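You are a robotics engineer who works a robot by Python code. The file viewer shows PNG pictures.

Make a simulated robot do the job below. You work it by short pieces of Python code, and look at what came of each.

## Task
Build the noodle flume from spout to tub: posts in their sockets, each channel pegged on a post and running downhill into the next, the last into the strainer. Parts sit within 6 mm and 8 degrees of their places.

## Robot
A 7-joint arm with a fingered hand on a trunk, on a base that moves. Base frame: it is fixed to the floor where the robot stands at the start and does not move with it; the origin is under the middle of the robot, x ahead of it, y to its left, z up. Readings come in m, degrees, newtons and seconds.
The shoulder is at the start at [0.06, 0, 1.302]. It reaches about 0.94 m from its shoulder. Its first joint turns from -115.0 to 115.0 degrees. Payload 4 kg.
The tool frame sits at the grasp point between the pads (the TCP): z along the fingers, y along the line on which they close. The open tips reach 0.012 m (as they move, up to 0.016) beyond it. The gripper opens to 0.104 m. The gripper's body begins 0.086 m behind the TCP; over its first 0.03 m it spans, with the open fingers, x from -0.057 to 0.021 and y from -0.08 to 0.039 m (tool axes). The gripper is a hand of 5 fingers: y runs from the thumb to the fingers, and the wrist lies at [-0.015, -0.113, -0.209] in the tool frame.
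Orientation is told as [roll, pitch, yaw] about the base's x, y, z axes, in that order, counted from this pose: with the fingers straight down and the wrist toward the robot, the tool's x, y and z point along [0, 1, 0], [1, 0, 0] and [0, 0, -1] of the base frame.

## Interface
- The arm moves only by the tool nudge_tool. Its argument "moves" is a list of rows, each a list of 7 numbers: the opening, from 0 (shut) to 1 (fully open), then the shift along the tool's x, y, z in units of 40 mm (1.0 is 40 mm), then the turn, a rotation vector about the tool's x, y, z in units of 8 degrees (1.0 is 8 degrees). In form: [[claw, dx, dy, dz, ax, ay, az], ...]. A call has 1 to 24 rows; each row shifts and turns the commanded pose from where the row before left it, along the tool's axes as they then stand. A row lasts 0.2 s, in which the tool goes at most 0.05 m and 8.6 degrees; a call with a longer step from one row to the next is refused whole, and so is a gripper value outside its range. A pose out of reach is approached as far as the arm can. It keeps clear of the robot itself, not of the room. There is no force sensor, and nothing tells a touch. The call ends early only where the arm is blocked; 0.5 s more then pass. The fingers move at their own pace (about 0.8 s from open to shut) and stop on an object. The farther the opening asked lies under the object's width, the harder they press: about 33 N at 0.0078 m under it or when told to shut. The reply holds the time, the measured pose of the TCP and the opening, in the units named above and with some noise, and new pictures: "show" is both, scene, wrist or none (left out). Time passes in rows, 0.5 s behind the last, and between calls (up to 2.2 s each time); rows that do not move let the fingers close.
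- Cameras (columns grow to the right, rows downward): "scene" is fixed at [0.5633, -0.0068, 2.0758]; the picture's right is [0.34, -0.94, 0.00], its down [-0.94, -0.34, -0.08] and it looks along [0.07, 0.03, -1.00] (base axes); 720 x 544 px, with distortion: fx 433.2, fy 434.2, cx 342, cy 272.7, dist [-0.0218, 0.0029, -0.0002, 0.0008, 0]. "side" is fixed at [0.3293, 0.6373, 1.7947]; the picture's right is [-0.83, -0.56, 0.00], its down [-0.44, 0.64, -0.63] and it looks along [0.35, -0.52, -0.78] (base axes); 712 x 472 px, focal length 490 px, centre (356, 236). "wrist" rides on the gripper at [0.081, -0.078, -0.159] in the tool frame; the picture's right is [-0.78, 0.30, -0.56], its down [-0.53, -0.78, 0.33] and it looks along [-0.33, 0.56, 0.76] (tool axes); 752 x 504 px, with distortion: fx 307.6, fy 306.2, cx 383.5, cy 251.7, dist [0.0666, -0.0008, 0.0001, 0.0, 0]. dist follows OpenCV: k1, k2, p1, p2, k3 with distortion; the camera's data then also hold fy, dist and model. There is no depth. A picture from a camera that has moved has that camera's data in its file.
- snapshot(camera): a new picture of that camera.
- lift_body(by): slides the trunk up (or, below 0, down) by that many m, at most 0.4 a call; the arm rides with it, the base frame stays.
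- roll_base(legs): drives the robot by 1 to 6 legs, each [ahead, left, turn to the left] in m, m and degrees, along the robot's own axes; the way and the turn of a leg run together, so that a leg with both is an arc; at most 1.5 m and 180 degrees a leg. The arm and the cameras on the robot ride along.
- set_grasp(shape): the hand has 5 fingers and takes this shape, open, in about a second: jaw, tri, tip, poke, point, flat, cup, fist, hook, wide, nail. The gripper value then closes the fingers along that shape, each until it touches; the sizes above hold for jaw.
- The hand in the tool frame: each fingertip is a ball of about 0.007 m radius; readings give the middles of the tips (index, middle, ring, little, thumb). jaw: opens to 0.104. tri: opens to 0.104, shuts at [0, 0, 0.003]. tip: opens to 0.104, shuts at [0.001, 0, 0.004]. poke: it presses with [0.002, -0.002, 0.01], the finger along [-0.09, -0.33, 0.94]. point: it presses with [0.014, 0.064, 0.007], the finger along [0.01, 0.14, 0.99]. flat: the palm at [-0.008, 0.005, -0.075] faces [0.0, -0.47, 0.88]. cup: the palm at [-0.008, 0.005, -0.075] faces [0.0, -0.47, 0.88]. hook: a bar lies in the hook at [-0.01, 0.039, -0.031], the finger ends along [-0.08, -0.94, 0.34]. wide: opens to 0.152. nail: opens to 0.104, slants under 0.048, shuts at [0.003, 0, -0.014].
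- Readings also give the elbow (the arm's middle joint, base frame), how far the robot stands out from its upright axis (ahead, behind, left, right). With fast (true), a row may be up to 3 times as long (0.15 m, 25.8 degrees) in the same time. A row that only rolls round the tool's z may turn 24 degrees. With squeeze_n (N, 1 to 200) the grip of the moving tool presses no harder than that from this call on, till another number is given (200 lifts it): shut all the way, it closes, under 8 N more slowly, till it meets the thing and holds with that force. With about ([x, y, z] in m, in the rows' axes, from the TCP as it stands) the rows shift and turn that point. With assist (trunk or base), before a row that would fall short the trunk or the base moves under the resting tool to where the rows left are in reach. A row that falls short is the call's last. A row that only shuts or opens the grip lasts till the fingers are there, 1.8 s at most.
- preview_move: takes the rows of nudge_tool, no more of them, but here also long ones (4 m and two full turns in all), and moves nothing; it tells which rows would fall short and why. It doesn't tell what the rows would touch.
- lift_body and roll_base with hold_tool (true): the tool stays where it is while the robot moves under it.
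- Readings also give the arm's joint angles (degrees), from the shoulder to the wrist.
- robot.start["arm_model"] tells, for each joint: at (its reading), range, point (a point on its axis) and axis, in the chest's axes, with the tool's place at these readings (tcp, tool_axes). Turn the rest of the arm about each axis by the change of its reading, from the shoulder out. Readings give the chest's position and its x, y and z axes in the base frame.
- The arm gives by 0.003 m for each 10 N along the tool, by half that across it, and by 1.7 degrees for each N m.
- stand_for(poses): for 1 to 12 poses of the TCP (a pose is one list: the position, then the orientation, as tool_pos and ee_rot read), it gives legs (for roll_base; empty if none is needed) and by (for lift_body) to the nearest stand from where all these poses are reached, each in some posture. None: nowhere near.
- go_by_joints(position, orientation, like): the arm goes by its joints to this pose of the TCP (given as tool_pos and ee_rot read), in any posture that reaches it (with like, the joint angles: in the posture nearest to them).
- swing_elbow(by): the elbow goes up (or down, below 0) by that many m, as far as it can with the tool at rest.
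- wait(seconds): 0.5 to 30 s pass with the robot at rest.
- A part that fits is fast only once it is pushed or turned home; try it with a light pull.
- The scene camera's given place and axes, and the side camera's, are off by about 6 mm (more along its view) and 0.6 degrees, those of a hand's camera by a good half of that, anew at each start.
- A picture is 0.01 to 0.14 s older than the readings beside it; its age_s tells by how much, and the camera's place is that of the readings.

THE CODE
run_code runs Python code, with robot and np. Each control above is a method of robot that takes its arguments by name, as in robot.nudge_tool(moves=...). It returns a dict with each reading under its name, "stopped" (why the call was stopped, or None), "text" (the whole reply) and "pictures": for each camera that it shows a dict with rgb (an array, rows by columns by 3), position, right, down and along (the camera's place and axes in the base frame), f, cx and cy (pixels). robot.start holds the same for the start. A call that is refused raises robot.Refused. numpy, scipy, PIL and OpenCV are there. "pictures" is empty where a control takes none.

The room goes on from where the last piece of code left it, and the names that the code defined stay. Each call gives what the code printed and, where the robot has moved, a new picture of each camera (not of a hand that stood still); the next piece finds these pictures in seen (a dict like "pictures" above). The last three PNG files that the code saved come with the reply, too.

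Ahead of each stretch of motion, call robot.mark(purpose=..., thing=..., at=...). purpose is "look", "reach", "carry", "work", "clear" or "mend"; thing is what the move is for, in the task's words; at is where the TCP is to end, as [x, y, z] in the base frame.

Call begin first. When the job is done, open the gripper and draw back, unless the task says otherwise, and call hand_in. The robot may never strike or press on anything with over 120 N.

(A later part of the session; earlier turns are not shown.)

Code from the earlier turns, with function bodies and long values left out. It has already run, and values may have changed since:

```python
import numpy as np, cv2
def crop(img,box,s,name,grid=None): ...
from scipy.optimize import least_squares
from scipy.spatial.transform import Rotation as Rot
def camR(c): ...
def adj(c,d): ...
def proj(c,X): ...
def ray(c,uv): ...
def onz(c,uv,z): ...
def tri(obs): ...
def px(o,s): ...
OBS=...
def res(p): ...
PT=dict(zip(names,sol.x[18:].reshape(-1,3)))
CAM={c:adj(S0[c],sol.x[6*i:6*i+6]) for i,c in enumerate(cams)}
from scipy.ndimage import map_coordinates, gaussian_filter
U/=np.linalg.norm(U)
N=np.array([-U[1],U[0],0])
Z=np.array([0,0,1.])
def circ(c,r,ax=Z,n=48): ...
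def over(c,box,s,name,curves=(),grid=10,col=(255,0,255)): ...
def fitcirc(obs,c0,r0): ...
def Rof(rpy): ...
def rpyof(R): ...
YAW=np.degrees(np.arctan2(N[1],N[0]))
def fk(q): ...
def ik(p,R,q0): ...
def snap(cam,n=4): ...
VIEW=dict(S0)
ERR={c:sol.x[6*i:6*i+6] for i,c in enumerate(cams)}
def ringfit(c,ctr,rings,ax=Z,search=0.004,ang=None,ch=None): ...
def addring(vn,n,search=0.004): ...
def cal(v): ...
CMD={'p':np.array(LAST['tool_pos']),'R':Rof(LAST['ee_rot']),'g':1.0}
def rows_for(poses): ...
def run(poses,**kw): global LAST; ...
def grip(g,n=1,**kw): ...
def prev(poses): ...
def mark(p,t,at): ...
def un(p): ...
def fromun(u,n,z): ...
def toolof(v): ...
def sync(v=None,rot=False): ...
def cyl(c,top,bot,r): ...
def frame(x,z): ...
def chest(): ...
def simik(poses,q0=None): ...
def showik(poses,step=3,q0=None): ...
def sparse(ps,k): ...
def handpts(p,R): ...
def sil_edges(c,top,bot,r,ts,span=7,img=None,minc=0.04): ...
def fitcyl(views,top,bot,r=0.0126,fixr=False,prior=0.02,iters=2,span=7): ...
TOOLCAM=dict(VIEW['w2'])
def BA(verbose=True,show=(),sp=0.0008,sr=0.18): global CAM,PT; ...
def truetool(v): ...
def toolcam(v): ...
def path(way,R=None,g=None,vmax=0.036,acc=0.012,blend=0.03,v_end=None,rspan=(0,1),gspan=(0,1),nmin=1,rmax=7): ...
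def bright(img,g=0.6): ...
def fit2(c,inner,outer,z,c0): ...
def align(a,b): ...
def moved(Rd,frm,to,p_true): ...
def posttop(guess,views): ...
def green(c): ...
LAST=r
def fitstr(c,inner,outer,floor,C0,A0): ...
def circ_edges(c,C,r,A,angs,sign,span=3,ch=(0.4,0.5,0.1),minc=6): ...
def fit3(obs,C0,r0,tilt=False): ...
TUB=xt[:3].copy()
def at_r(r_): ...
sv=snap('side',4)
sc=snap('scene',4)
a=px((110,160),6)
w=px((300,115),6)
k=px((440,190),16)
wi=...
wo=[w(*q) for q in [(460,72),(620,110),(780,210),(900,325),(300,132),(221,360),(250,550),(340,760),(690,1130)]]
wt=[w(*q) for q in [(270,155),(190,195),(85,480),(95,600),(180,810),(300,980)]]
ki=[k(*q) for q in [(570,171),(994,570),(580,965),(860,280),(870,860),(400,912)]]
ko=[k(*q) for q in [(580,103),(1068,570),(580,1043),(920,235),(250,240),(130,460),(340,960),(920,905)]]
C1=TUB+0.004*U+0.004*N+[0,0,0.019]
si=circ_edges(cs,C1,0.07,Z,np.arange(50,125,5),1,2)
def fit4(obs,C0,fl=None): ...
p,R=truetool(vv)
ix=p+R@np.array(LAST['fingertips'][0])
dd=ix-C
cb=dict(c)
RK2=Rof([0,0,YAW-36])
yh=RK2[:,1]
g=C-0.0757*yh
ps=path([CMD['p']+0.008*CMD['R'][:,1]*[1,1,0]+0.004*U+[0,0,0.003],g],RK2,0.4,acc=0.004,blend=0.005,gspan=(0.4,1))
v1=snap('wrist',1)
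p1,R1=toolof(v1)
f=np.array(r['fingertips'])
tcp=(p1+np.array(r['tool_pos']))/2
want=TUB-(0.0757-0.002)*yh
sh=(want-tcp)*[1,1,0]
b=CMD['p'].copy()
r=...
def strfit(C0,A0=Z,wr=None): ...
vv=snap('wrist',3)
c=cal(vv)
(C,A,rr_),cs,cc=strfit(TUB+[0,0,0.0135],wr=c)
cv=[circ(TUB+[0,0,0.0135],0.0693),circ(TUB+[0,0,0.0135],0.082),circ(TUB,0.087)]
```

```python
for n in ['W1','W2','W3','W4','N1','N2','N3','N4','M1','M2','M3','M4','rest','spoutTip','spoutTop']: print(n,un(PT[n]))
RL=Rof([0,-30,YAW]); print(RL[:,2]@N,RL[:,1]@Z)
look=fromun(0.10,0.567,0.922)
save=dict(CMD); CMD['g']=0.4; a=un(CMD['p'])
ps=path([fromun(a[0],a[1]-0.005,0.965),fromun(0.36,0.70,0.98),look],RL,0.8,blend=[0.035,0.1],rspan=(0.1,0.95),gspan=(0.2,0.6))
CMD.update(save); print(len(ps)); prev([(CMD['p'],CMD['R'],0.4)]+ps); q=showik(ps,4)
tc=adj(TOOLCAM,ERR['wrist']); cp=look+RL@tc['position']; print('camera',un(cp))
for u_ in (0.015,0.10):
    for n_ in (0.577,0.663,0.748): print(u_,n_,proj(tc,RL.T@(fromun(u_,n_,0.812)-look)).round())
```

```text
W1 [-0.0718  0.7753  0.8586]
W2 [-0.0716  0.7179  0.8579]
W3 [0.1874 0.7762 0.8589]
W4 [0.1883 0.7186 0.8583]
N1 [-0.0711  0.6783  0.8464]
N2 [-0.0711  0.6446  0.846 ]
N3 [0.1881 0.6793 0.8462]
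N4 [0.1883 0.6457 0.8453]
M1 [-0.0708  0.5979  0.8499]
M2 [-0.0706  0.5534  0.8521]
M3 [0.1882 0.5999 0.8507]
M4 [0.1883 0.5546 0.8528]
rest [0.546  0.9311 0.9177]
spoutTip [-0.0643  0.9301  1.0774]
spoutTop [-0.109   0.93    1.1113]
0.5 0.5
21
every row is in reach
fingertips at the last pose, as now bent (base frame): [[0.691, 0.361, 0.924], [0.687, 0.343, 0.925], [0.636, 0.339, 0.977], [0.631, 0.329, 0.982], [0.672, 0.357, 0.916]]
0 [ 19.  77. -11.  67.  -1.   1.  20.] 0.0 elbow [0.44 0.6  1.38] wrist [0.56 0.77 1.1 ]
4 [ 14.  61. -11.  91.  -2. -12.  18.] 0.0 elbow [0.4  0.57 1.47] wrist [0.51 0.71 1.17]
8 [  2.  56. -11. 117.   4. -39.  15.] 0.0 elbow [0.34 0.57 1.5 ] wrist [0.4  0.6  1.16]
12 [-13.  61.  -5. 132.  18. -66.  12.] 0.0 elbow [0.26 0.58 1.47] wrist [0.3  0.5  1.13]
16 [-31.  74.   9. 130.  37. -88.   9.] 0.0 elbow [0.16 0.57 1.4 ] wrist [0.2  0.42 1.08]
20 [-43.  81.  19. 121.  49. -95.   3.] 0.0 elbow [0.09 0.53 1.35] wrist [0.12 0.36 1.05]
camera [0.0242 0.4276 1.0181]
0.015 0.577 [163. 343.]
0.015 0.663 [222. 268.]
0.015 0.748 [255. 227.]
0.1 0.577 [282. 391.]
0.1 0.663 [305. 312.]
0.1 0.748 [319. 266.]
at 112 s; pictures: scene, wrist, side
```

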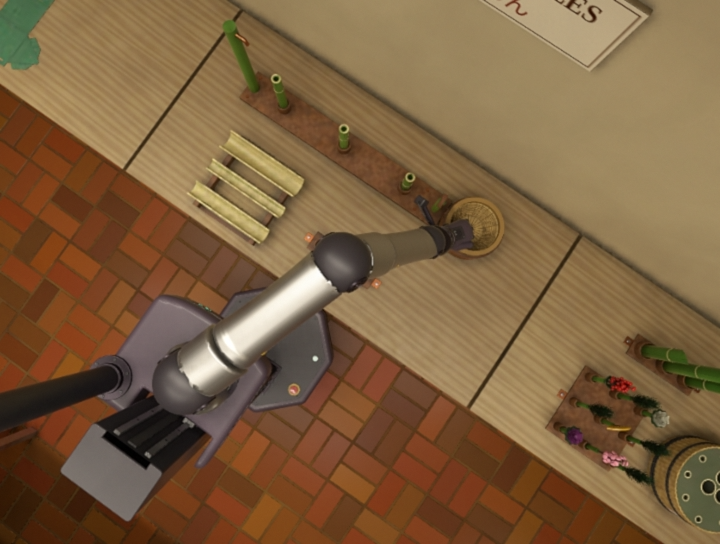

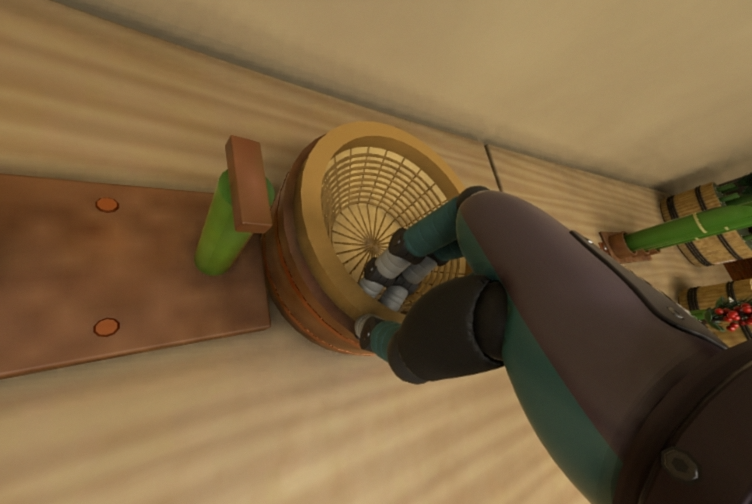

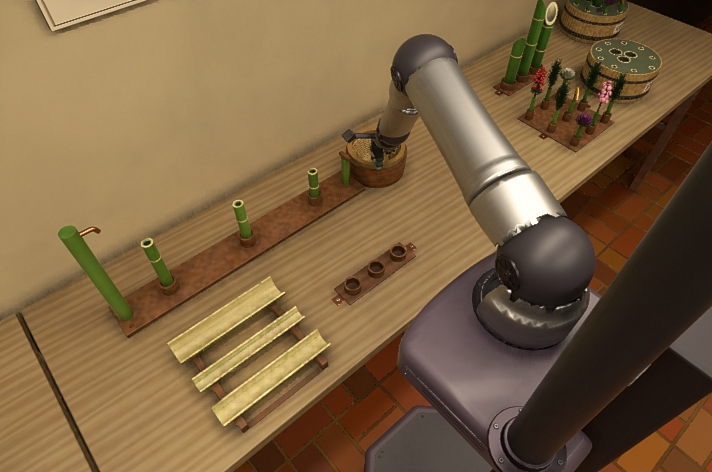

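```python
mark('clear','strainer',fromun(a[0],a[1],0.965))
grip(0.4)
mark('look','channel pegs',look)
run(ps)
vv=VIEW['w9']=snap('wrist',8); sv=snap('side',4); sc=snap('scene',4)
(C,A,rr_),cs,cc=strfit(TUB+[0,0,0.0135])
crop(bright(vv['rgb'],0.7),(0,120,450,480),3,'a.png',20)
cv=[circ(TUB+[0,0,0.0135],0.0693),circ(TUB+[0,0,0.0135],0.082),circ(TUB,0.087)]
over(cc,(425,180,525,275),8,'c.png',cv); over(cs,(335,115,425,195),10,'b.png',cv)
```

```text
t 113.9 rows 1 un [0.6163 0.8746 0.8828] err mm [-2.6 -1.5  0.7] rot [0.2, 0.1, -50.7] cmd [  0.    0.  -50.9] w 0.0425 q [18.8, 78.4, -10.9, 66.0, -1.3, 0.2, 19.6]
[[0.0091, 0.0278, 0.004], [-0.0092, 0.0278, 0.0038], [-0.0246, -0.0067, -0.0552], [-0.0361, -0.0091, -0.0625], [-0.0001, -0.0295, 0.0021]]
t 120.0 rows 21 un [0.0992 0.5642 0.9229] err mm [-0.8 -2.8  0.9] rot [0.1, -29.8, -14.7] cmd [  0.  -30.  -14.9] w 0.0821 q [-19.8, 93.3, 35.1, 121.3, 29.0, -112.0, -17.2]
[14, 23, 30]
centre [0.6628 0.9357 0.8819] off mm [ 0.5  1.3 12.7] tilt u,n [-0.5 -0.8] r [0.0704 0.0819] rms 0.68 sd [ 0.3  0.4  1.2 12.8 16.3  0.2  0.2]
at 120 s; pictures: scene, wrist, side, a.png, c.png, b.png
```

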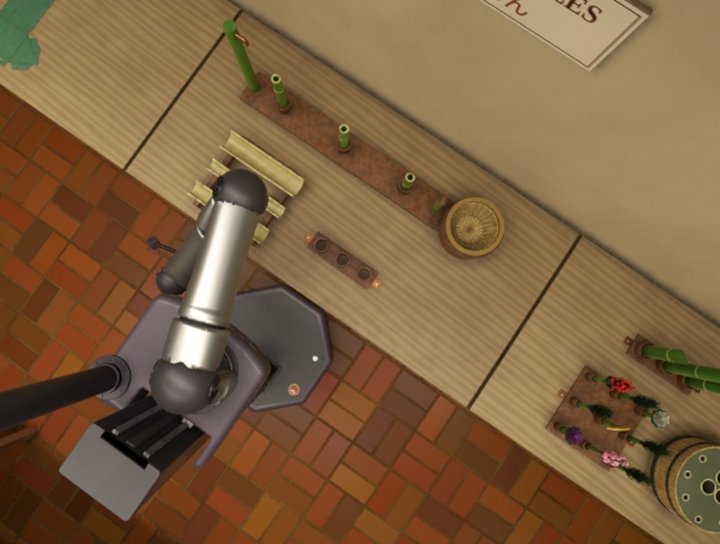

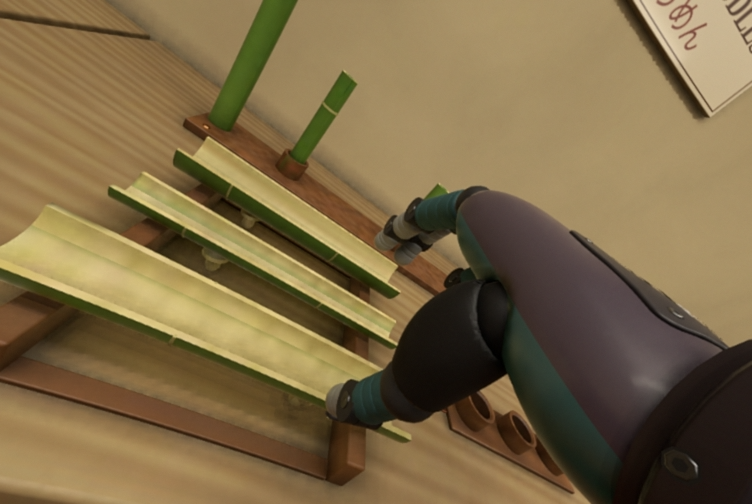

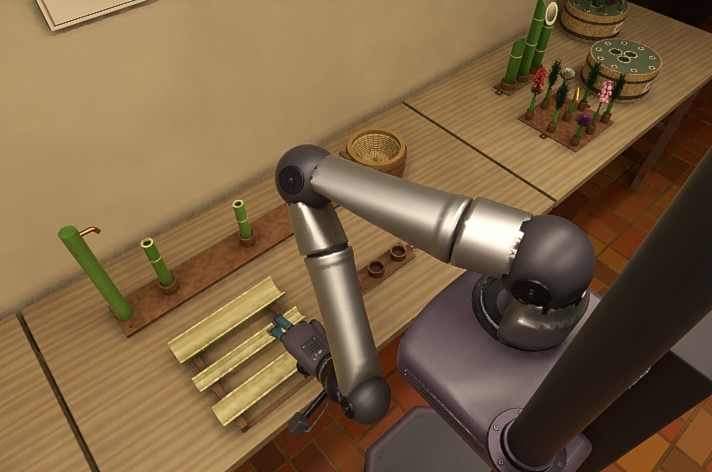

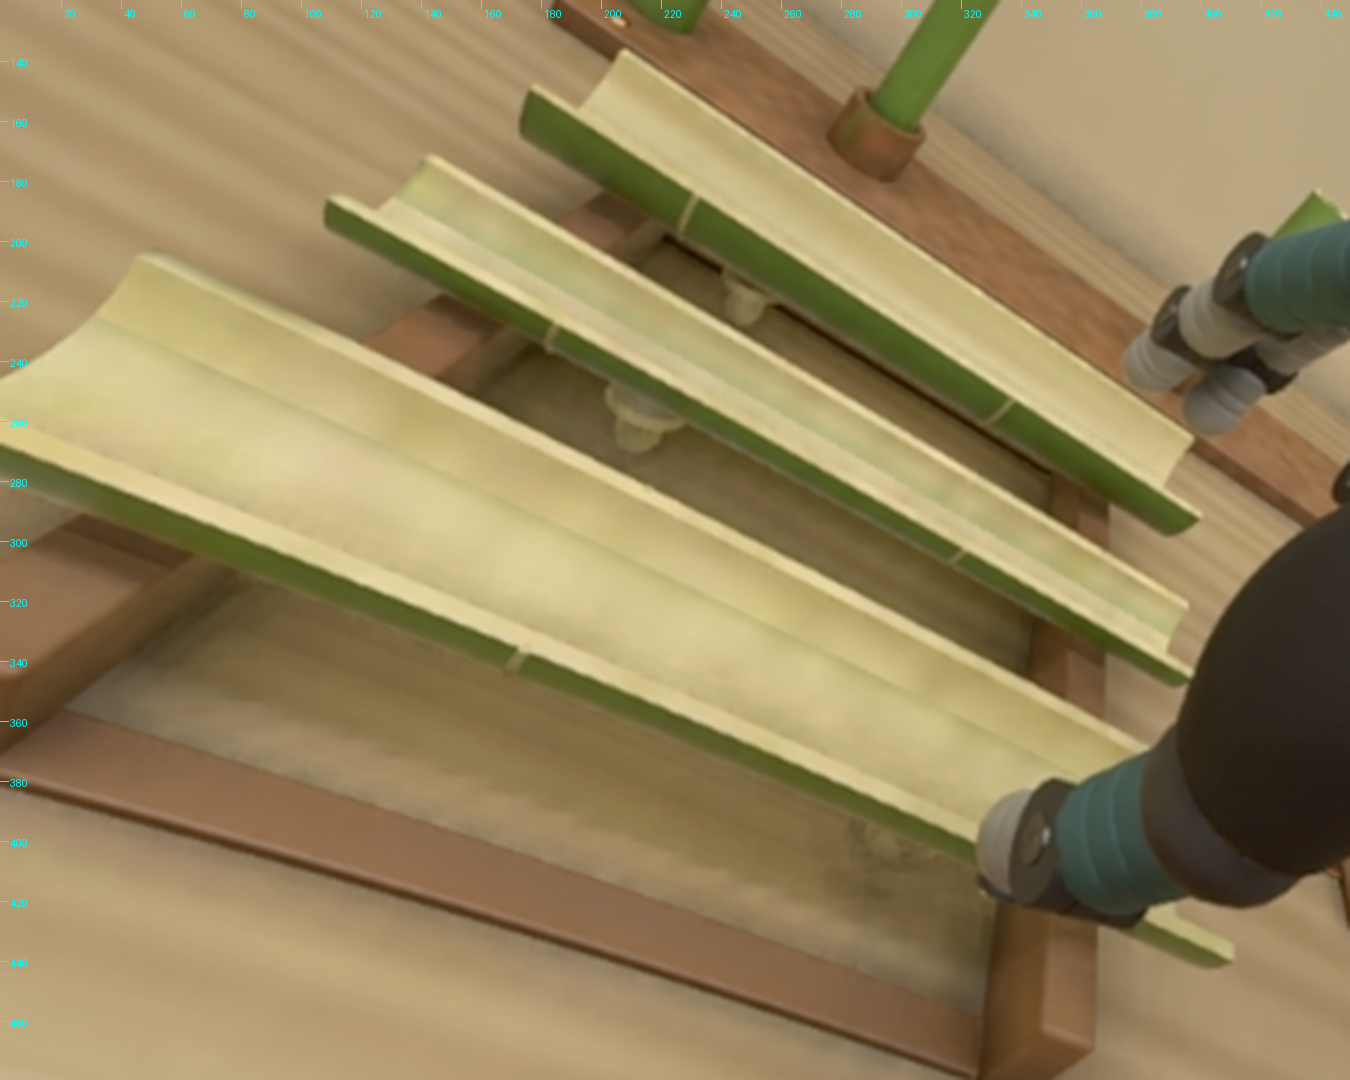

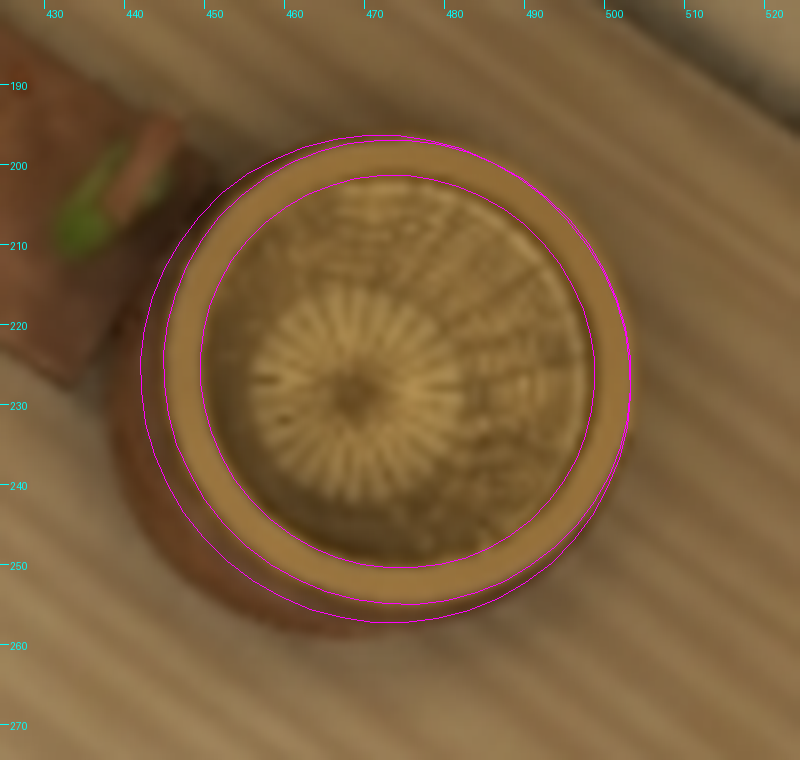

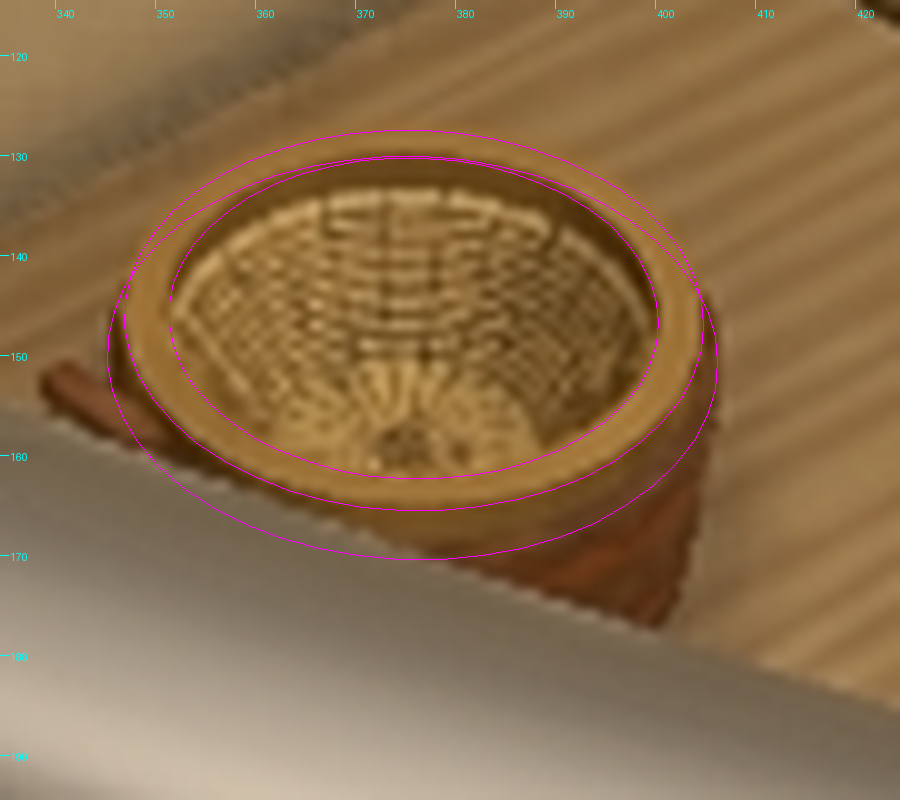

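```python
def stretch(img,box,s,name,lo=None,hi=None):
    a=img[box[1]:box[3],box[0]:box[2]].astype(float); lo=np.percentile(a,1) if lo is None else lo; hi=np.percentile(a,80) if hi is None else hi
    return crop((np.clip((img-lo)/(hi-lo),0,1)**0.8*255).astype(np.uint8),box,s,name,10)
vv['rgb']=snap('wrist',20)['rgb']
stretch(vv['rgb'],(180,195,280,285),14,'a.png',10,150)
stretch(vv['rgb'],(255,365,345,435),14,'b.png',20,150)
crop(vv['rgb'],(30,115,240,225),6,'c.png',10)
```

```text
at 120 s; pictures: a.png, b.png, c.png
```

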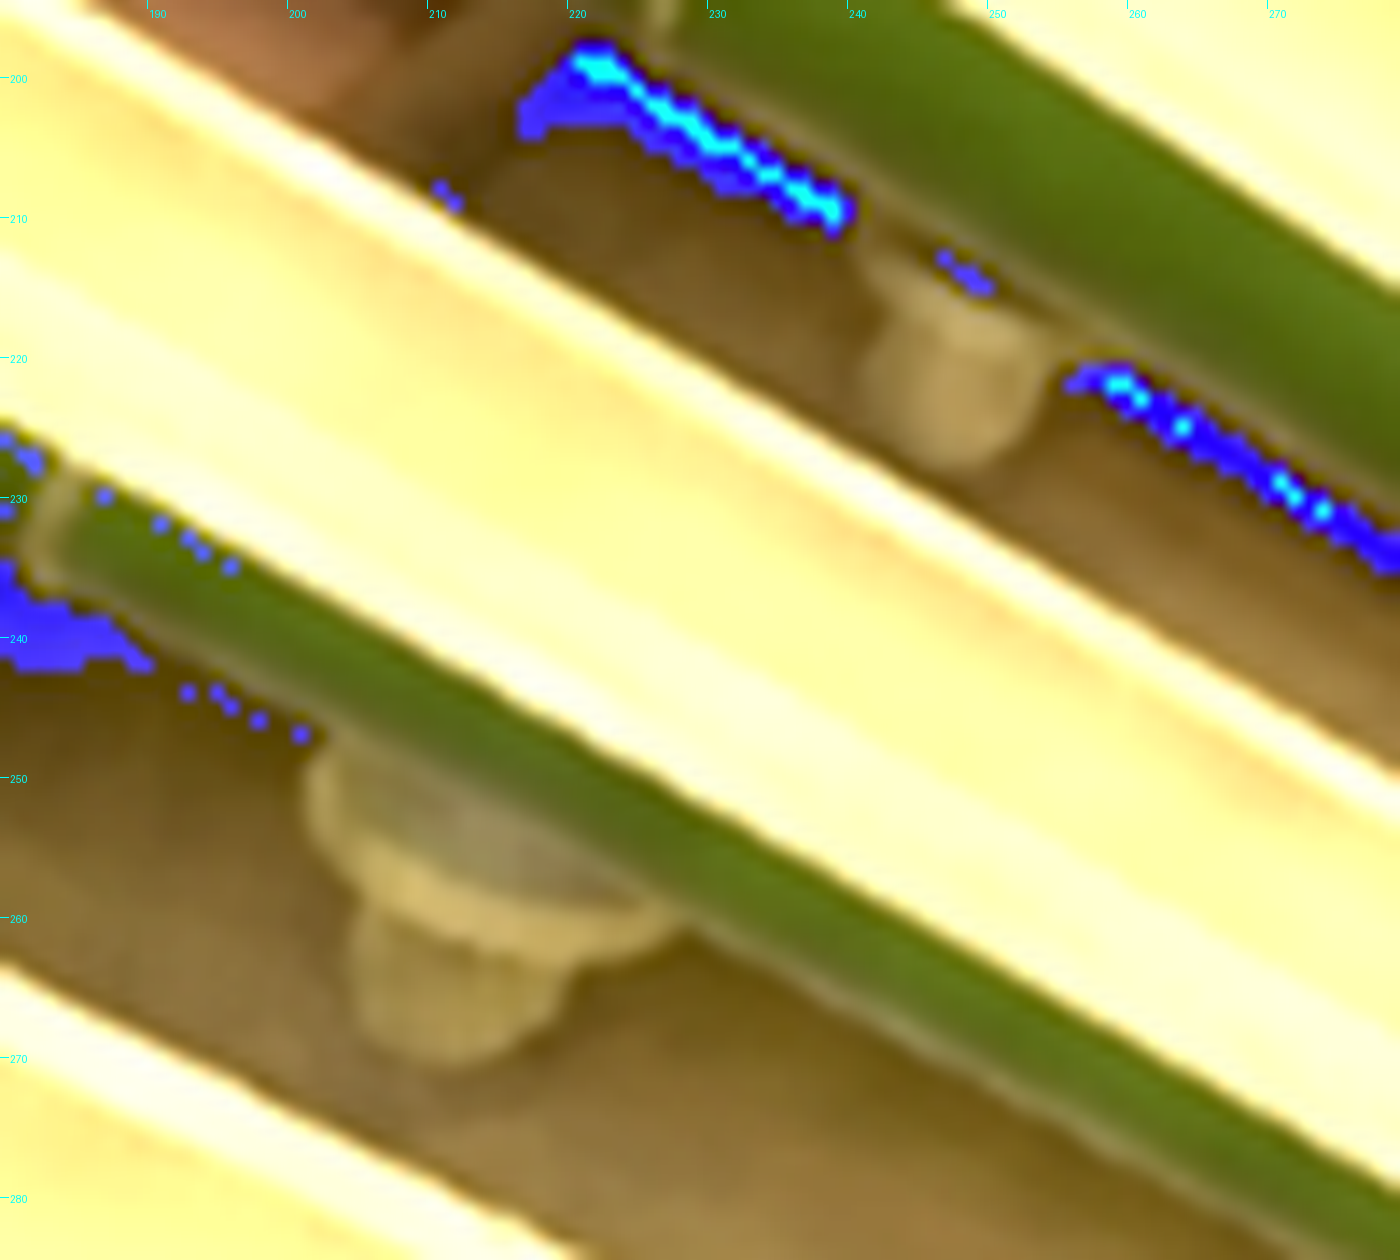

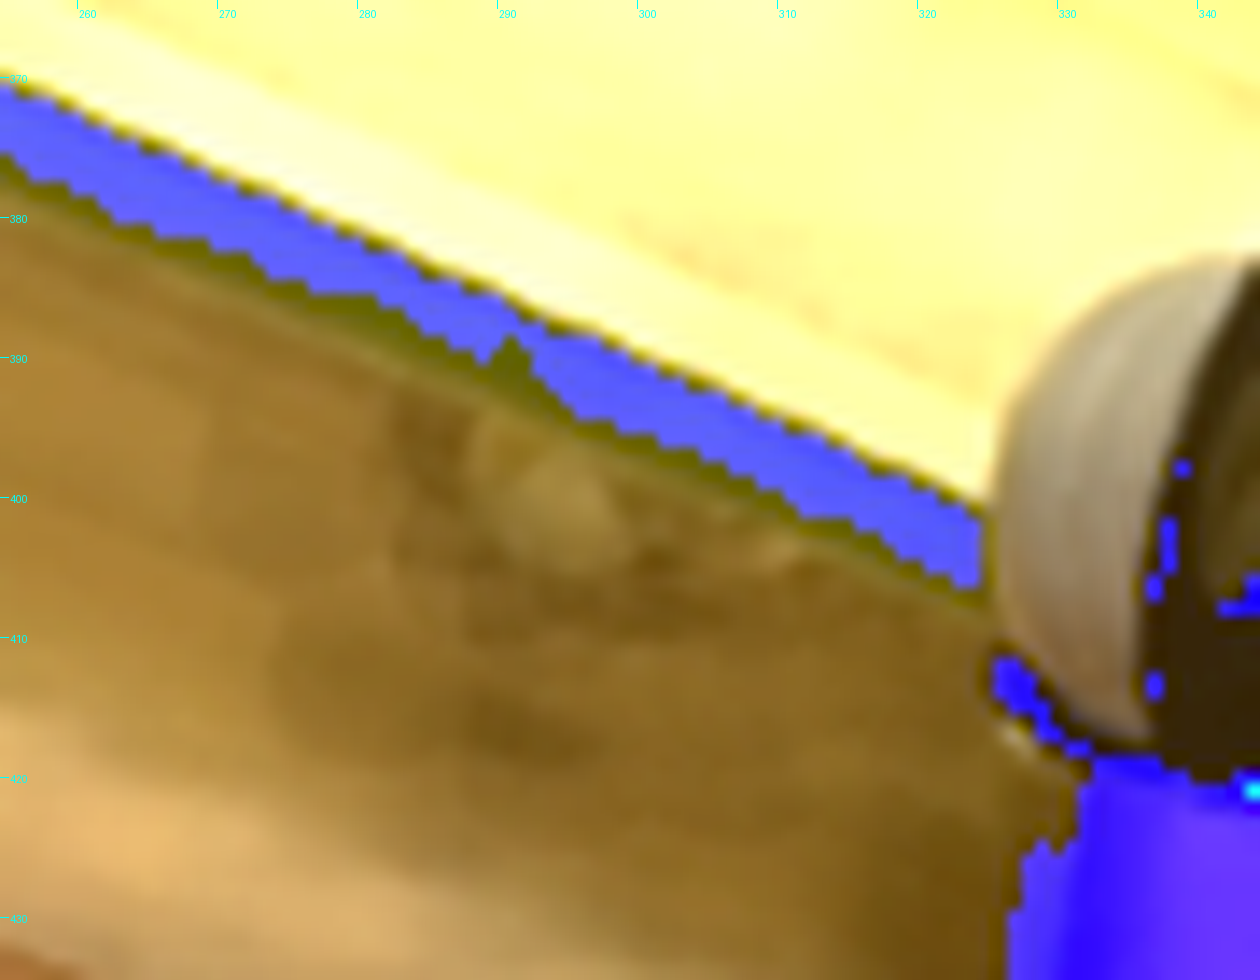

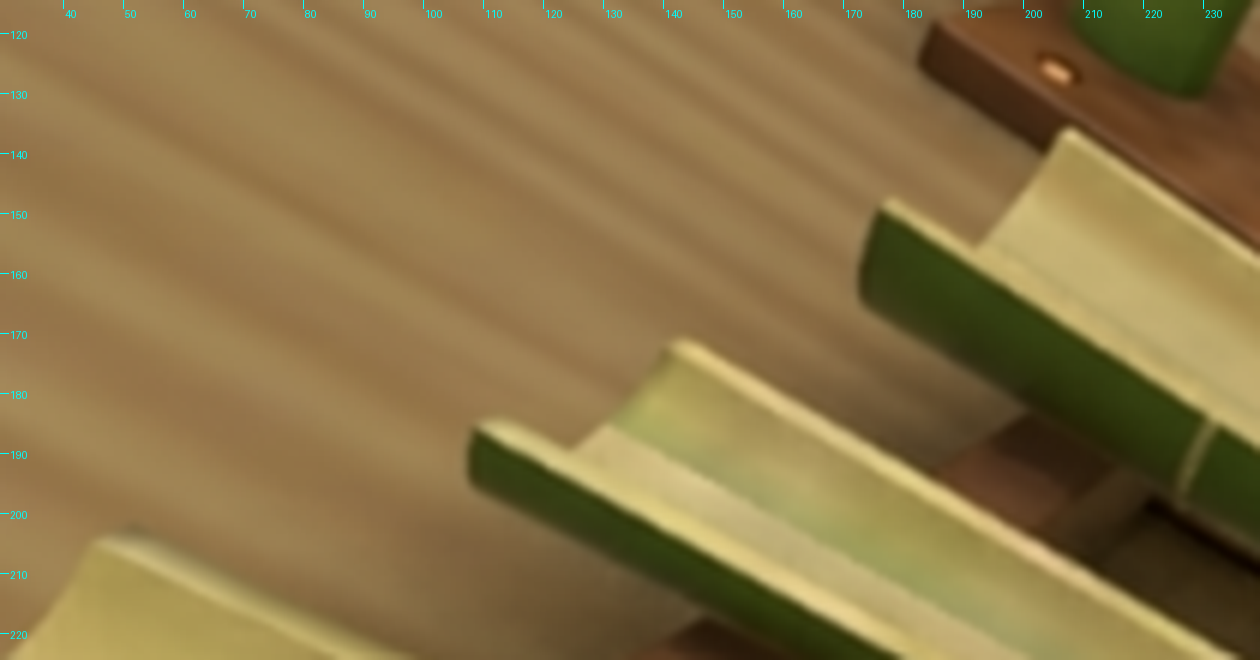

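```python
CH={'W':dict(R=0.0303,L=0.259,t=0.003),'M':dict(R=0.0243,L=0.259,t=0.003),'N':dict(R=0.0183,L=0.259,t=0.003)}
FR=np.stack([U,N,Z],1)
def ch_samples(g,camloc,nl=30,ends=(1,-1),xr=None):
    R,L,t=g['R'],g['L'],g['t']; P=[];T=[];O=[]
    for sg in (1,-1):
        for x in np.linspace(-L/2+0.006,L/2-0.006,nl):
            if xr is None or xr(x,sg): P.append([x,sg*R,0]);T.append([1,0,0]);O.append([0,sg,0])
    for e in ends:
        r=R if camloc[0]*e>L/2 else R-t
        for a in np.radians(np.linspace(8,172,12)):
            q=np.array([e*L/2,r*np.cos(a),-r*np.sin(a)]); k=-q[2]/(camloc[2]-q[2]); y=q[1]+k*(camloc[1]-q[1])
            if abs(y)<R-t-0.002: P.append(q);T.append([0,-np.sin(a),-np.cos(a)]);O.append([e,0,0])
    return np.array(P),np.array(T,float),np.array(O,float)
def ch_curves(g,o,Rm,peg=False):
    R,L,t=g['R'],g['L'],g['t']; a=np.linspace(0,np.pi,20); xs=np.linspace(-L/2,L/2,20); cv=[]
    for sg in (1,-1): cv.append(np.stack([xs,xs*0+sg*R,xs*0],1))
    for e in (1,-1): cv.append(np.stack([a*0+e*L/2,(R-t)*np.cos(a),-(R-t)*np.sin(a)],1))
    cv=[o+q@Rm.T for q in cv]
    if peg:
        ax=Rm@g['ax']; cv+=[circ(o+Rm@g['collar'],0.0115,ax),circ(o+Rm@g['tip'],0.0055,ax)]
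    return cv
def ch_edges(c,g,o,Rm,span,mask=None,**kw):
    rgb=c['rgb'].astype(float); G=gaussian_filter(np.log(rgb[...,1]+15),0.5); hue=gaussian_filter(rgb[...,1]/(rgb[...,0]+1),0.8); sat=gaussian_filter(rgb[...,2]/(rgb[...,0]+1),0.8)
    P,T,O=ch_samples(g,Rm.T@(c['position']-o),**kw); out=[]
    for j,(q,t,ow) in enumerate(zip(P,T,O)):
        X=o+Rm@q
        if (X-c['position'])@c['along']<0.03: continue
        p0=proj(c,X); tg=proj(c,X+Rm@t*0.001)-p0; tg/=np.linalg.norm(tg); nn=np.array([-tg[1],tg[0]])
        if nn@(proj(c,X+Rm@ow*0.001)-p0)<0: nn=-nn
        k=np.arange(-span-0.8,span+0.81,0.1); s=p0+np.outer(k,nn)
        if s.min()<2 or s[:,0].max()>G.shape[1]-3 or s[:,1].max()>G.shape[0]-3: continue
        if mask is not None and mask[int(p0[1]),int(p0[0])]: continue
        pr=np.mean([map_coordinates(np.exp(G),[s[:,1]+i*tg[1],s[:,0]+i*tg[0]],order=1) for i in (-1,0,1)],0)
        dd=pr[:-16]-pr[16:]; i=np.argmax(dd)
        if dd[i]<0.09*pr[i] or i==0 or i==len(dd)-1: continue
        e=s[i+8]; ins=e-nn*1.0
        if hue[int(round(ins[1])),int(round(ins[0]))]<0.80 or sat[int(round(ins[1])),int(round(ins[0]))]>0.85: continue
        out.append((q,t,ow,e,nn))
    return out
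def ch_fit(views,g,o,Rm,spans=(8,4,2),free=False,prior=(0.02,0.2),verbose=True):
    g=dict(g)
    for sp in spans:
        E=[(c,ch_edges(c,g,o,Rm,sp if c['name']=='wrist' else min(sp,2.5)*0.7+0.3,**kw)) for c,kw in views]
        E=[(c,[np.array(z) for z in zip(*e)]) for c,e in E if len(e)>2]
        def f(x):
            R2=Rm@Rot.from_rotvec(x[3:6]).as_matrix(); o2=o+Rm@x[:3]; out=[]
            for c,(q,t,ow,e,nn) in E:
                q=q+ow*[x[7]/2,x[6],0]
                out.append(np.sum((np.atleast_2d(proj(c,o2+q@R2.T))-e)*nn,1)/(0.5 if c['name']=='wrist' else 0.35))
            return np.concatenate(out+[x[:3]/prior[0],x[3:6]/prior[1],x[6:]/(0.002 if free else 1e-6)])
        s=least_squares(f,np.zeros(8),loss='cauchy',f_scale=1.5,x_scale=[.001]*3+[.01]*3+[.001]*2); x=s.x
        o=o+Rm@x[:3]; Rm=Rm@Rot.from_rotvec(x[3:6]).as_matrix(); g['R']+=x[6]; g['L']+=x[7]
    sd=np.sqrt(np.diag(np.linalg.inv(s.jac.T@s.jac)))
    if verbose: print([len(e[0]) for _,e in E],'med',np.median(np.abs(s.fun)).round(2),'sd mm',(sd[:3]*1000).round(1),'deg',np.degrees(sd[3:6]).round(2),'R,L',round(g['R'],4),round(g['L'],4))
    return o,Rm,g
def chpose(o,Rm): e=Rot.from_matrix(FR.T@Rm).as_euler('ZYX',degrees=True); return 'centre %s yaw %.2f slope %.2f roll %.2f'%(un(o),e[0],e[1],e[2])
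def handmask(extra=()):
    m=np.zeros((504,752),np.uint8)
    cv2.fillPoly(m,[np.array([(450,200),(465,180),(500,185),(580,225),(752,330),(752,504),(560,504),(500,385),(420,425),(380,410),(383,365),(400,320),(440,280),(440,262)])],1)
    for e in extra: cv2.fillPoly(m,[np.array(e)],1)
    return m.astype(bool)
def fingermask(tips):
    tc=adj(TOOLCAM,ERR['wrist']); m=handmask().astype(np.uint8)
    for i,base in ((0,(470,205)),(1,(470,235)),(4,(430,370))):
        q=proj(tc,np.array(tips[i])); cv2.line(m,tuple(int(v) for v in q),base,1,52 if i==4 else 44)
    return m.astype(bool)
w=px((30,115),6); OBS['n1']['w9']=w(1056,69)
OBS['qT']={'scene6':None,'side6':None}
for vn in ['scene6','side6']:
    c=cal(VIEW[vn]); o,_,_=ringfit(c,PT['qT'],[(0.0075,1),(0.0128,-1)]); OBS['qT'][vn]=tuple(proj(c,o))
for n,xy in {'W1':w(1069,129),'W2':w(886,202),'N1':w(680,342),'N2':w(487,423),'M1':w(118,535)}.items(): OBS[n]['w9']=xy
w=px((0,120),3)
for n,xy in {'W3':w(1192,438),'W4':w(1199,515),'N3':w(1186,604),'M4':w(1232,950)}.items(): OBS[n]['w9']=xy
BA(show=['W1','W4','N2','M1','M4','qT'])
c=cal(vv); mk=fingermask(LAST['fingertips']); POSE={}
for k in 'WNM':
    o=np.mean([PT[k+i] for i in '1234'],0)
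    o,Rm,g=ch_fit([(c,dict(mask=mk)),(CAM['scene'],{}),(CAM['side'],{})],CH[k],o,FR,spans=(3,2,1.5),free=True); print(k,chpose(o,Rm)); POSE[k]=(o,Rm,g)
over(c,(0,120,450,480),3,'a.png',sum([ch_curves(g,o,Rm) for o,Rm,g in POSE.values()],[]),grid=20)
```

```text
cost 33.2 337
wrist err [ 0.0018  0.0005  0.0096 -0.0006  0.0051  0.0012]
w4 [ 0.3  0.9 -0.5 -3.7 -0.6 -1. ]
w5 [ 0.1 -0.4  0.2 -3.1  1.7  0.8]
w6 [-0.  -0.1  0.2  1.6  0.9  1.2]
w8 [-0.9 -0.3 -0.  -0.2 -2.5  1.9]
w9 [ 0.1  0.4  0.4  0.3  0.8 -2.3]
W1 [-0.0722  0.7753  0.8587] {'scene': (-0.0, -0.1), 'side': (0.0, 0.1), 'w9': (0.1, 0.0)}
W4 [0.1878 0.7187 0.8584] {'scene': (-0.0, -0.0), 'side': (-0.2, -0.0), 'w9': (0.2, 0.3)}
N2 [-0.0715  0.6445  0.8463] {'scene': (-0.0, -0.0), 'side': (0.0, 0.0), 'w9': (0.0, 0.0)}
M1 [-0.071   0.5973  0.8526] {'scene': (-0.3, -0.2), 'side': (0.0, -0.3), 'w9': (-0.1, 0.2)}
M4 [0.188  0.5545 0.8529] {'scene': (0.0, 0.0), 'side': (-0.0, 0.0), 'w9': (0.0, -0.0)}
qT [0.0025 0.9308 0.9885] {'scene6': (-0.0, -0.1), 'side6': (0.1, 0.0)}
[59, 74, 73] med 0.19 sd mm [0.2 0.1 0.1] deg [0.23 0.1  0.1 ] R,L 0.0309 0.2605
W centre [0.0574 0.7464 0.8589] yaw -0.02 slope -0.20 roll -0.21
[68, 75, 72] med 0.21 sd mm [0.2 0.1 0.1] deg [0.37 0.09 0.09] R,L 0.0189 0.261
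N centre [0.0581 0.6614 0.8466] yaw 0.00 slope -0.22 roll -1.24
[51, 75, 73] med 0.28 sd mm [0.2 0.1 0.2] deg [0.37 0.12 0.09] R,L 0.025 0.2603
M centre [0.0577 0.5761 0.8526] yaw 0.15 slope -0.08 roll -2.09
at 120 s; pictures: a.png
```

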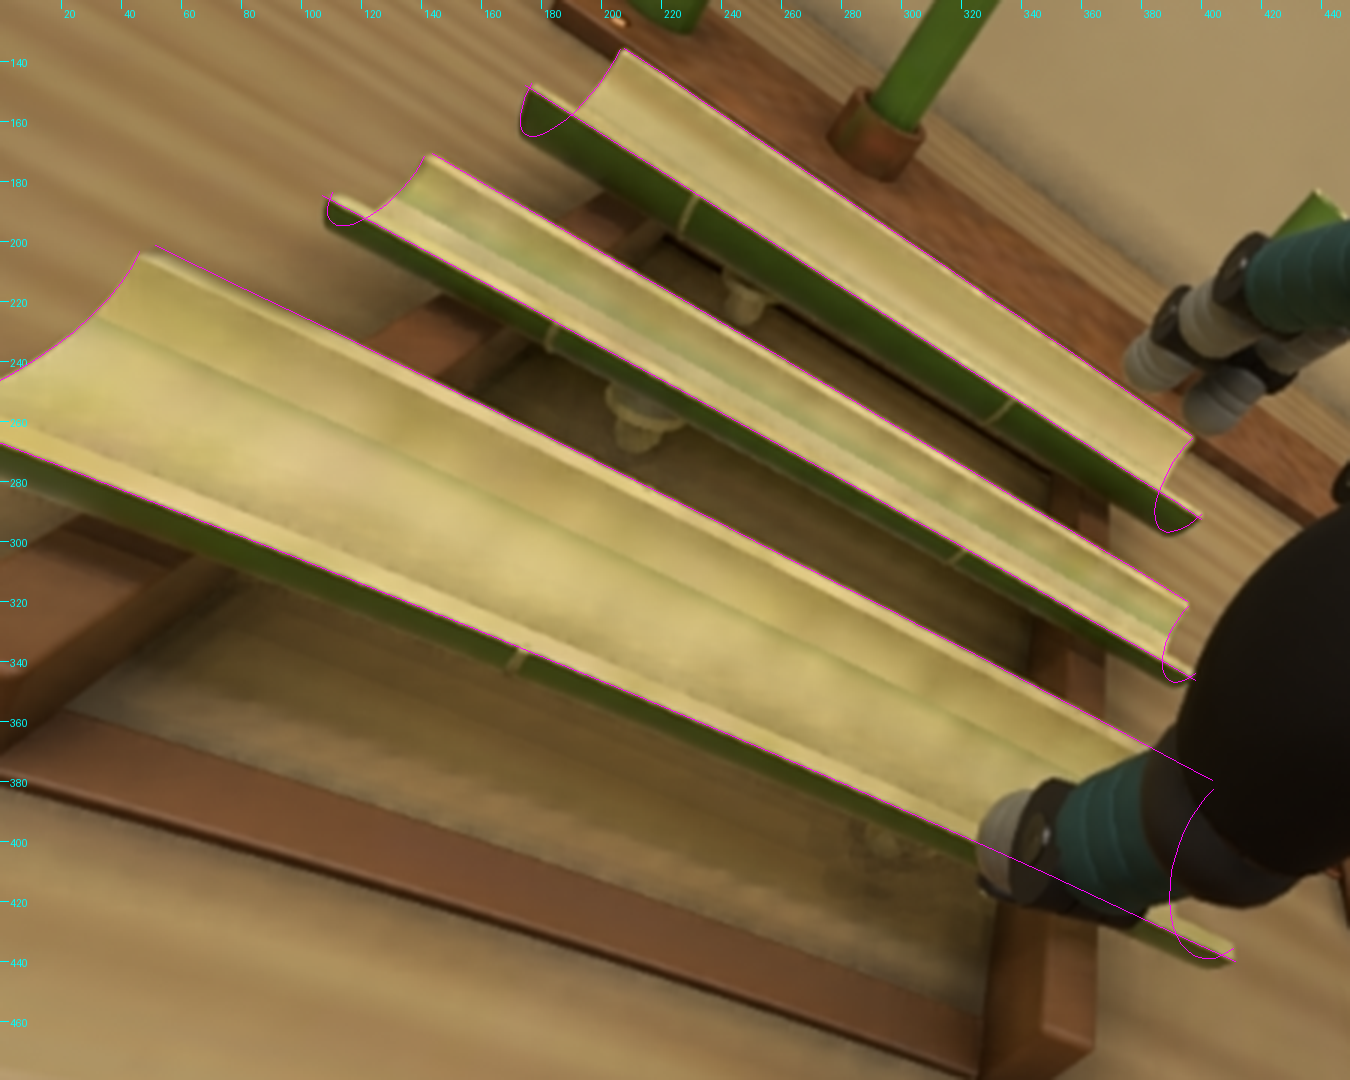

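```python
for k,R_ in zip('WMN',(0.031,0.025,0.019)): CH[k].update(R=R_,L=0.2605)
w=px((180,195),14)
def fitring(c,o,Rm,pts,x0,phi,r_fix=None):
    ax=Rm@np.array([-np.sin(phi),0,np.cos(phi)])
    def f(x):
        C=o+Rm@[x[0],0,x[1]]; out=[]
        for uv in pts:
            d=ray(c,uv); q=c['position']+d*((C-c['position'])@ax)/(d@ax); out.append((np.linalg.norm(q-C)-x[2])*1000)
        return np.r_[out,0 if r_fix is None else (x[2]-r_fix)*1e4]
    s=least_squares(f,x0,x_scale=0.001); return s.x.round(4),np.std(s.fun).round(2)
oN,RN,_=POSE['N']; oW,RW,_=POSE['W']
Ncb=[w(*q) for q in [(303,790),(320,850),(380,905),(470,950),(560,966),(630,958),(680,935)]]
Nct=[w(*q) for q in [(335,770),(350,825),(420,870),(520,903),(600,912),(650,905)]]
Nt=[w(*q) for q in [(355,1000),(370,1035),(410,1060),(460,1068),(510,1052),(550,1015)]]
Wcb=[w(*q) for q in [(865,270),(900,305),(960,340),(1010,345),(1060,335)]]
Wt=[w(*q) for q in [(860,380),(875,425),(910,458),(950,470),(990,457),(1025,420)]]
for ph in (0,8):
    phi=np.radians(ph); print(ph)
    print(' N collar bottom',fitring(c,oN,RN,Ncb,[-0.05,-0.028,0.011],phi),'top',fitring(c,oN,RN,Nct,[-0.05,-0.025,0.011],phi),'tip',fitring(c,oN,RN,Nt,[-0.05,-0.04,0.006],phi))
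    print(' W collar bottom',fitring(c,oW,RW,Wcb,[-0.05,-0.04,0.011],phi,0.0112),'tip',fitring(c,oW,RW,Wt,[-0.05,-0.05,0.006],phi))
oM,RM,_=POSE['M']; wm=px((255,365),14)
print('M tip',fitring(c,oM,RM,[wm(*q) for q in [(468,470),(495,530),(535,565),(590,574),(635,555)]],[0.05,-0.046,0.006],np.radians(-8),0.0055))
v2=(np.clip((vv['rgb'].astype(float)-0)/130,0,1)**0.8*255).astype(np.uint8)
crop(v2,(180,195,280,285),14,'a.png',10); crop(v2,(120,320,345,435),6,'b.png',10)
```

```text
0
 N collar bottom (array([-0.0547, -0.0239,  0.0112]), np.float64(0.15)) top (array([-0.0556, -0.0208,  0.0103]), np.float64(0.38)) tip (array([-0.0523, -0.0373,  0.0058]), np.float64(0.43))
 W collar bottom (array([-0.0497, -0.046 ,  0.0112]), np.float64(2.74)) tip (array([-0.052 , -0.0492,  0.0069]), np.float64(0.8))
8
 N collar bottom (array([-0.0538, -0.024 ,  0.0112]), np.float64(0.18)) top (array([-0.0546, -0.0207,  0.0104]), np.float64(0.21)) tip (array([-0.0518, -0.0378,  0.0054]), np.float64(0.34))
 W collar bottom (array([-0.0532, -0.0467,  0.0112]), np.float64(2.8)) tip (array([-0.0517, -0.0495,  0.0066]), np.float64(0.67))
M tip (array([ 0.0583, -0.0518,  0.0055]), np.float64(2.02))
at 120 s; pictures: a.png, b.png
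```

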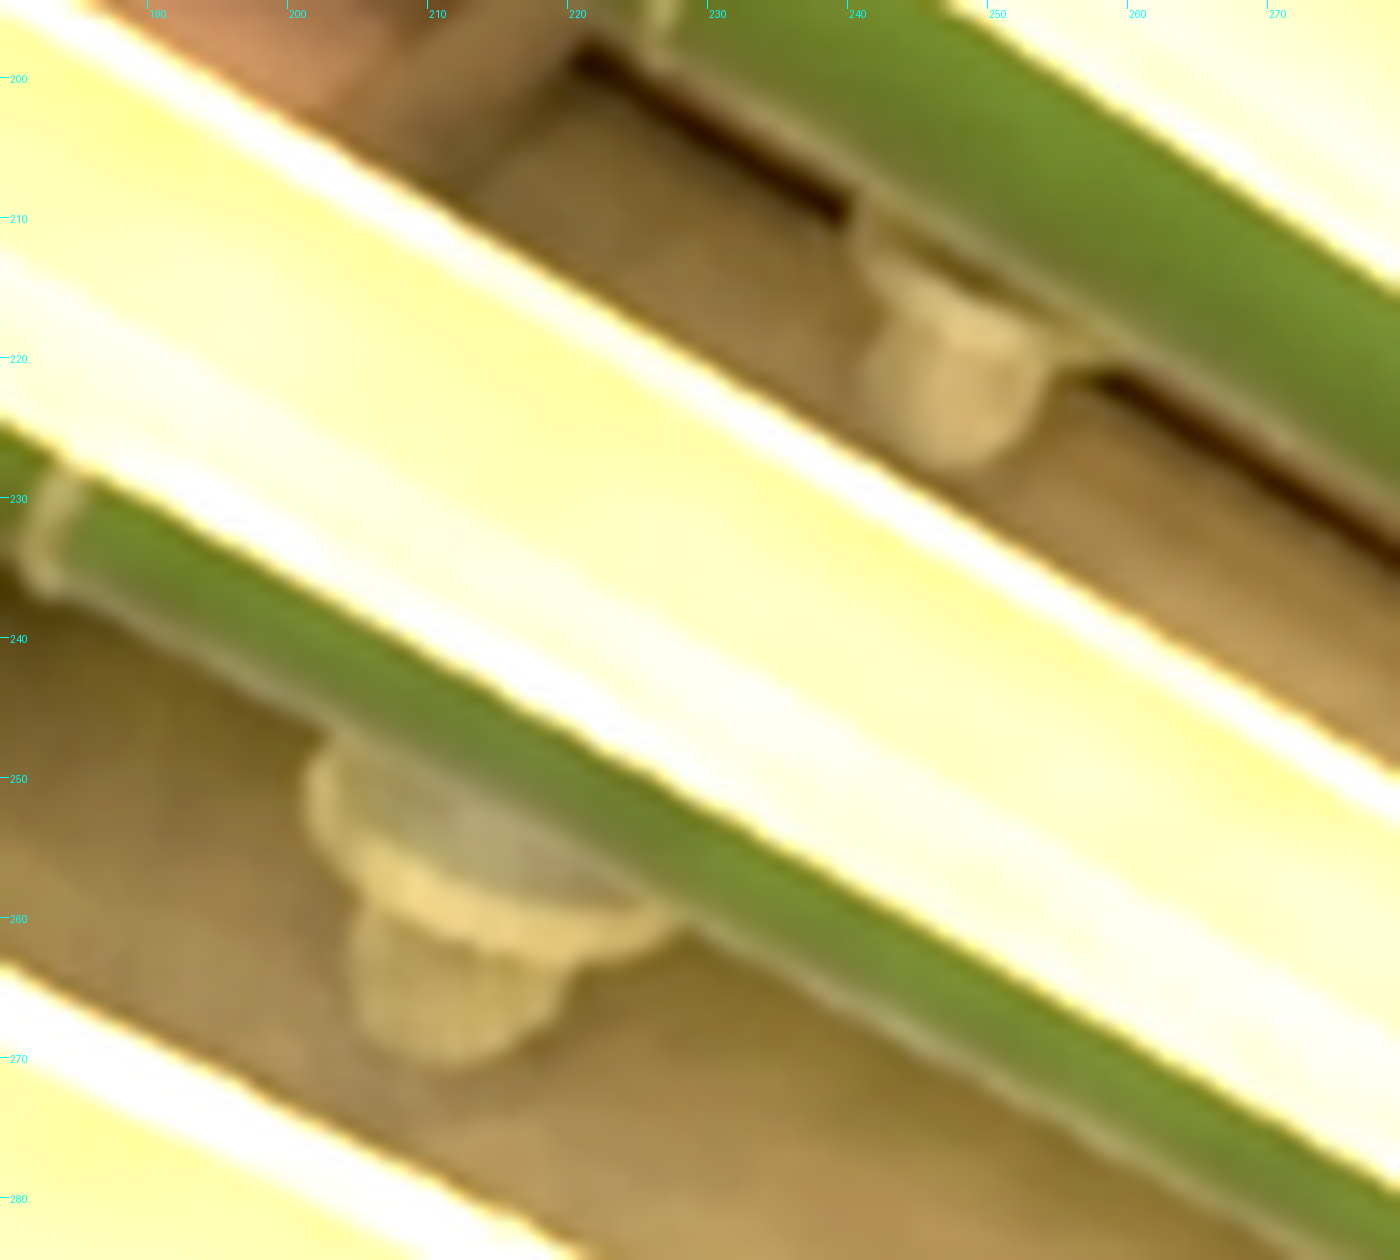

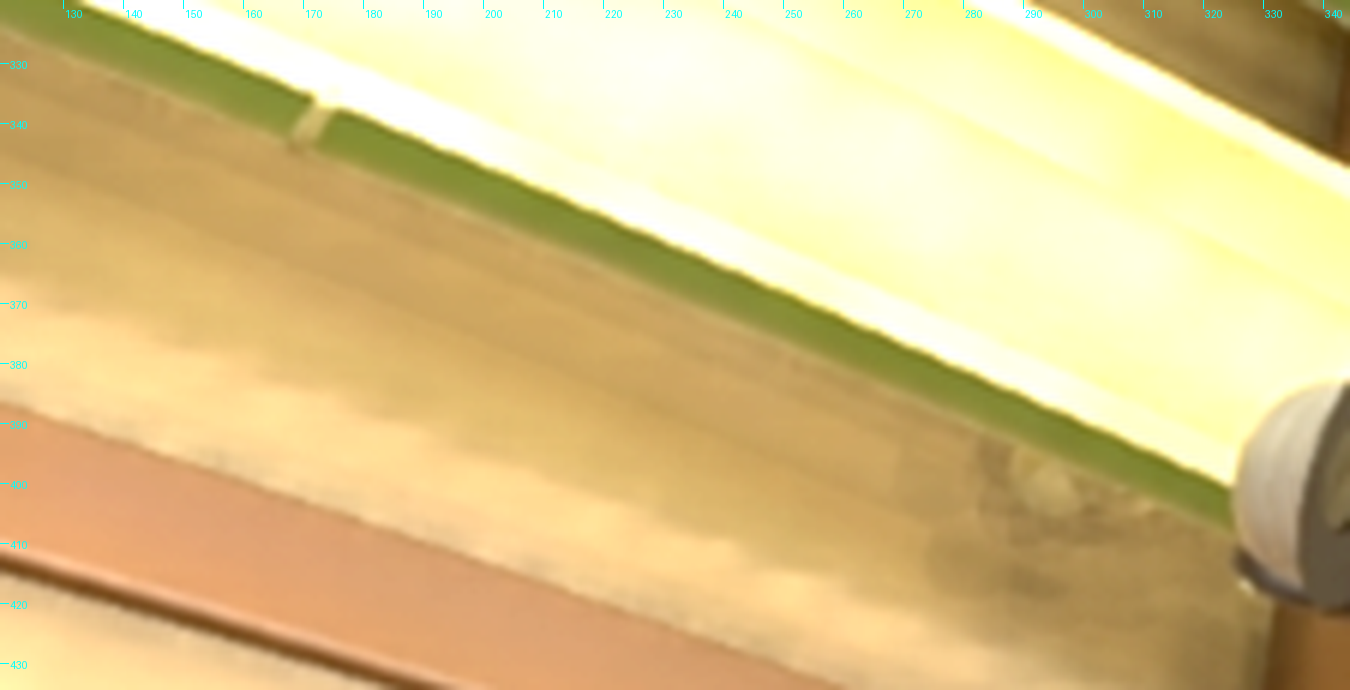

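```python
crop(bright(VIEW['w4']['rgb'],0.8),(190,30,260,110),10,'a.png',10)
crop(bright(VIEW['w8']['rgb'],0.8),(270,95,340,200),10,'b.png',10)
crop(bright(VIEW['w2']['rgb'],0.8),(415,150,455,195),16,'c.png',10)
```

```text
at 120 s; pictures: a.png, b.png, c.png
```

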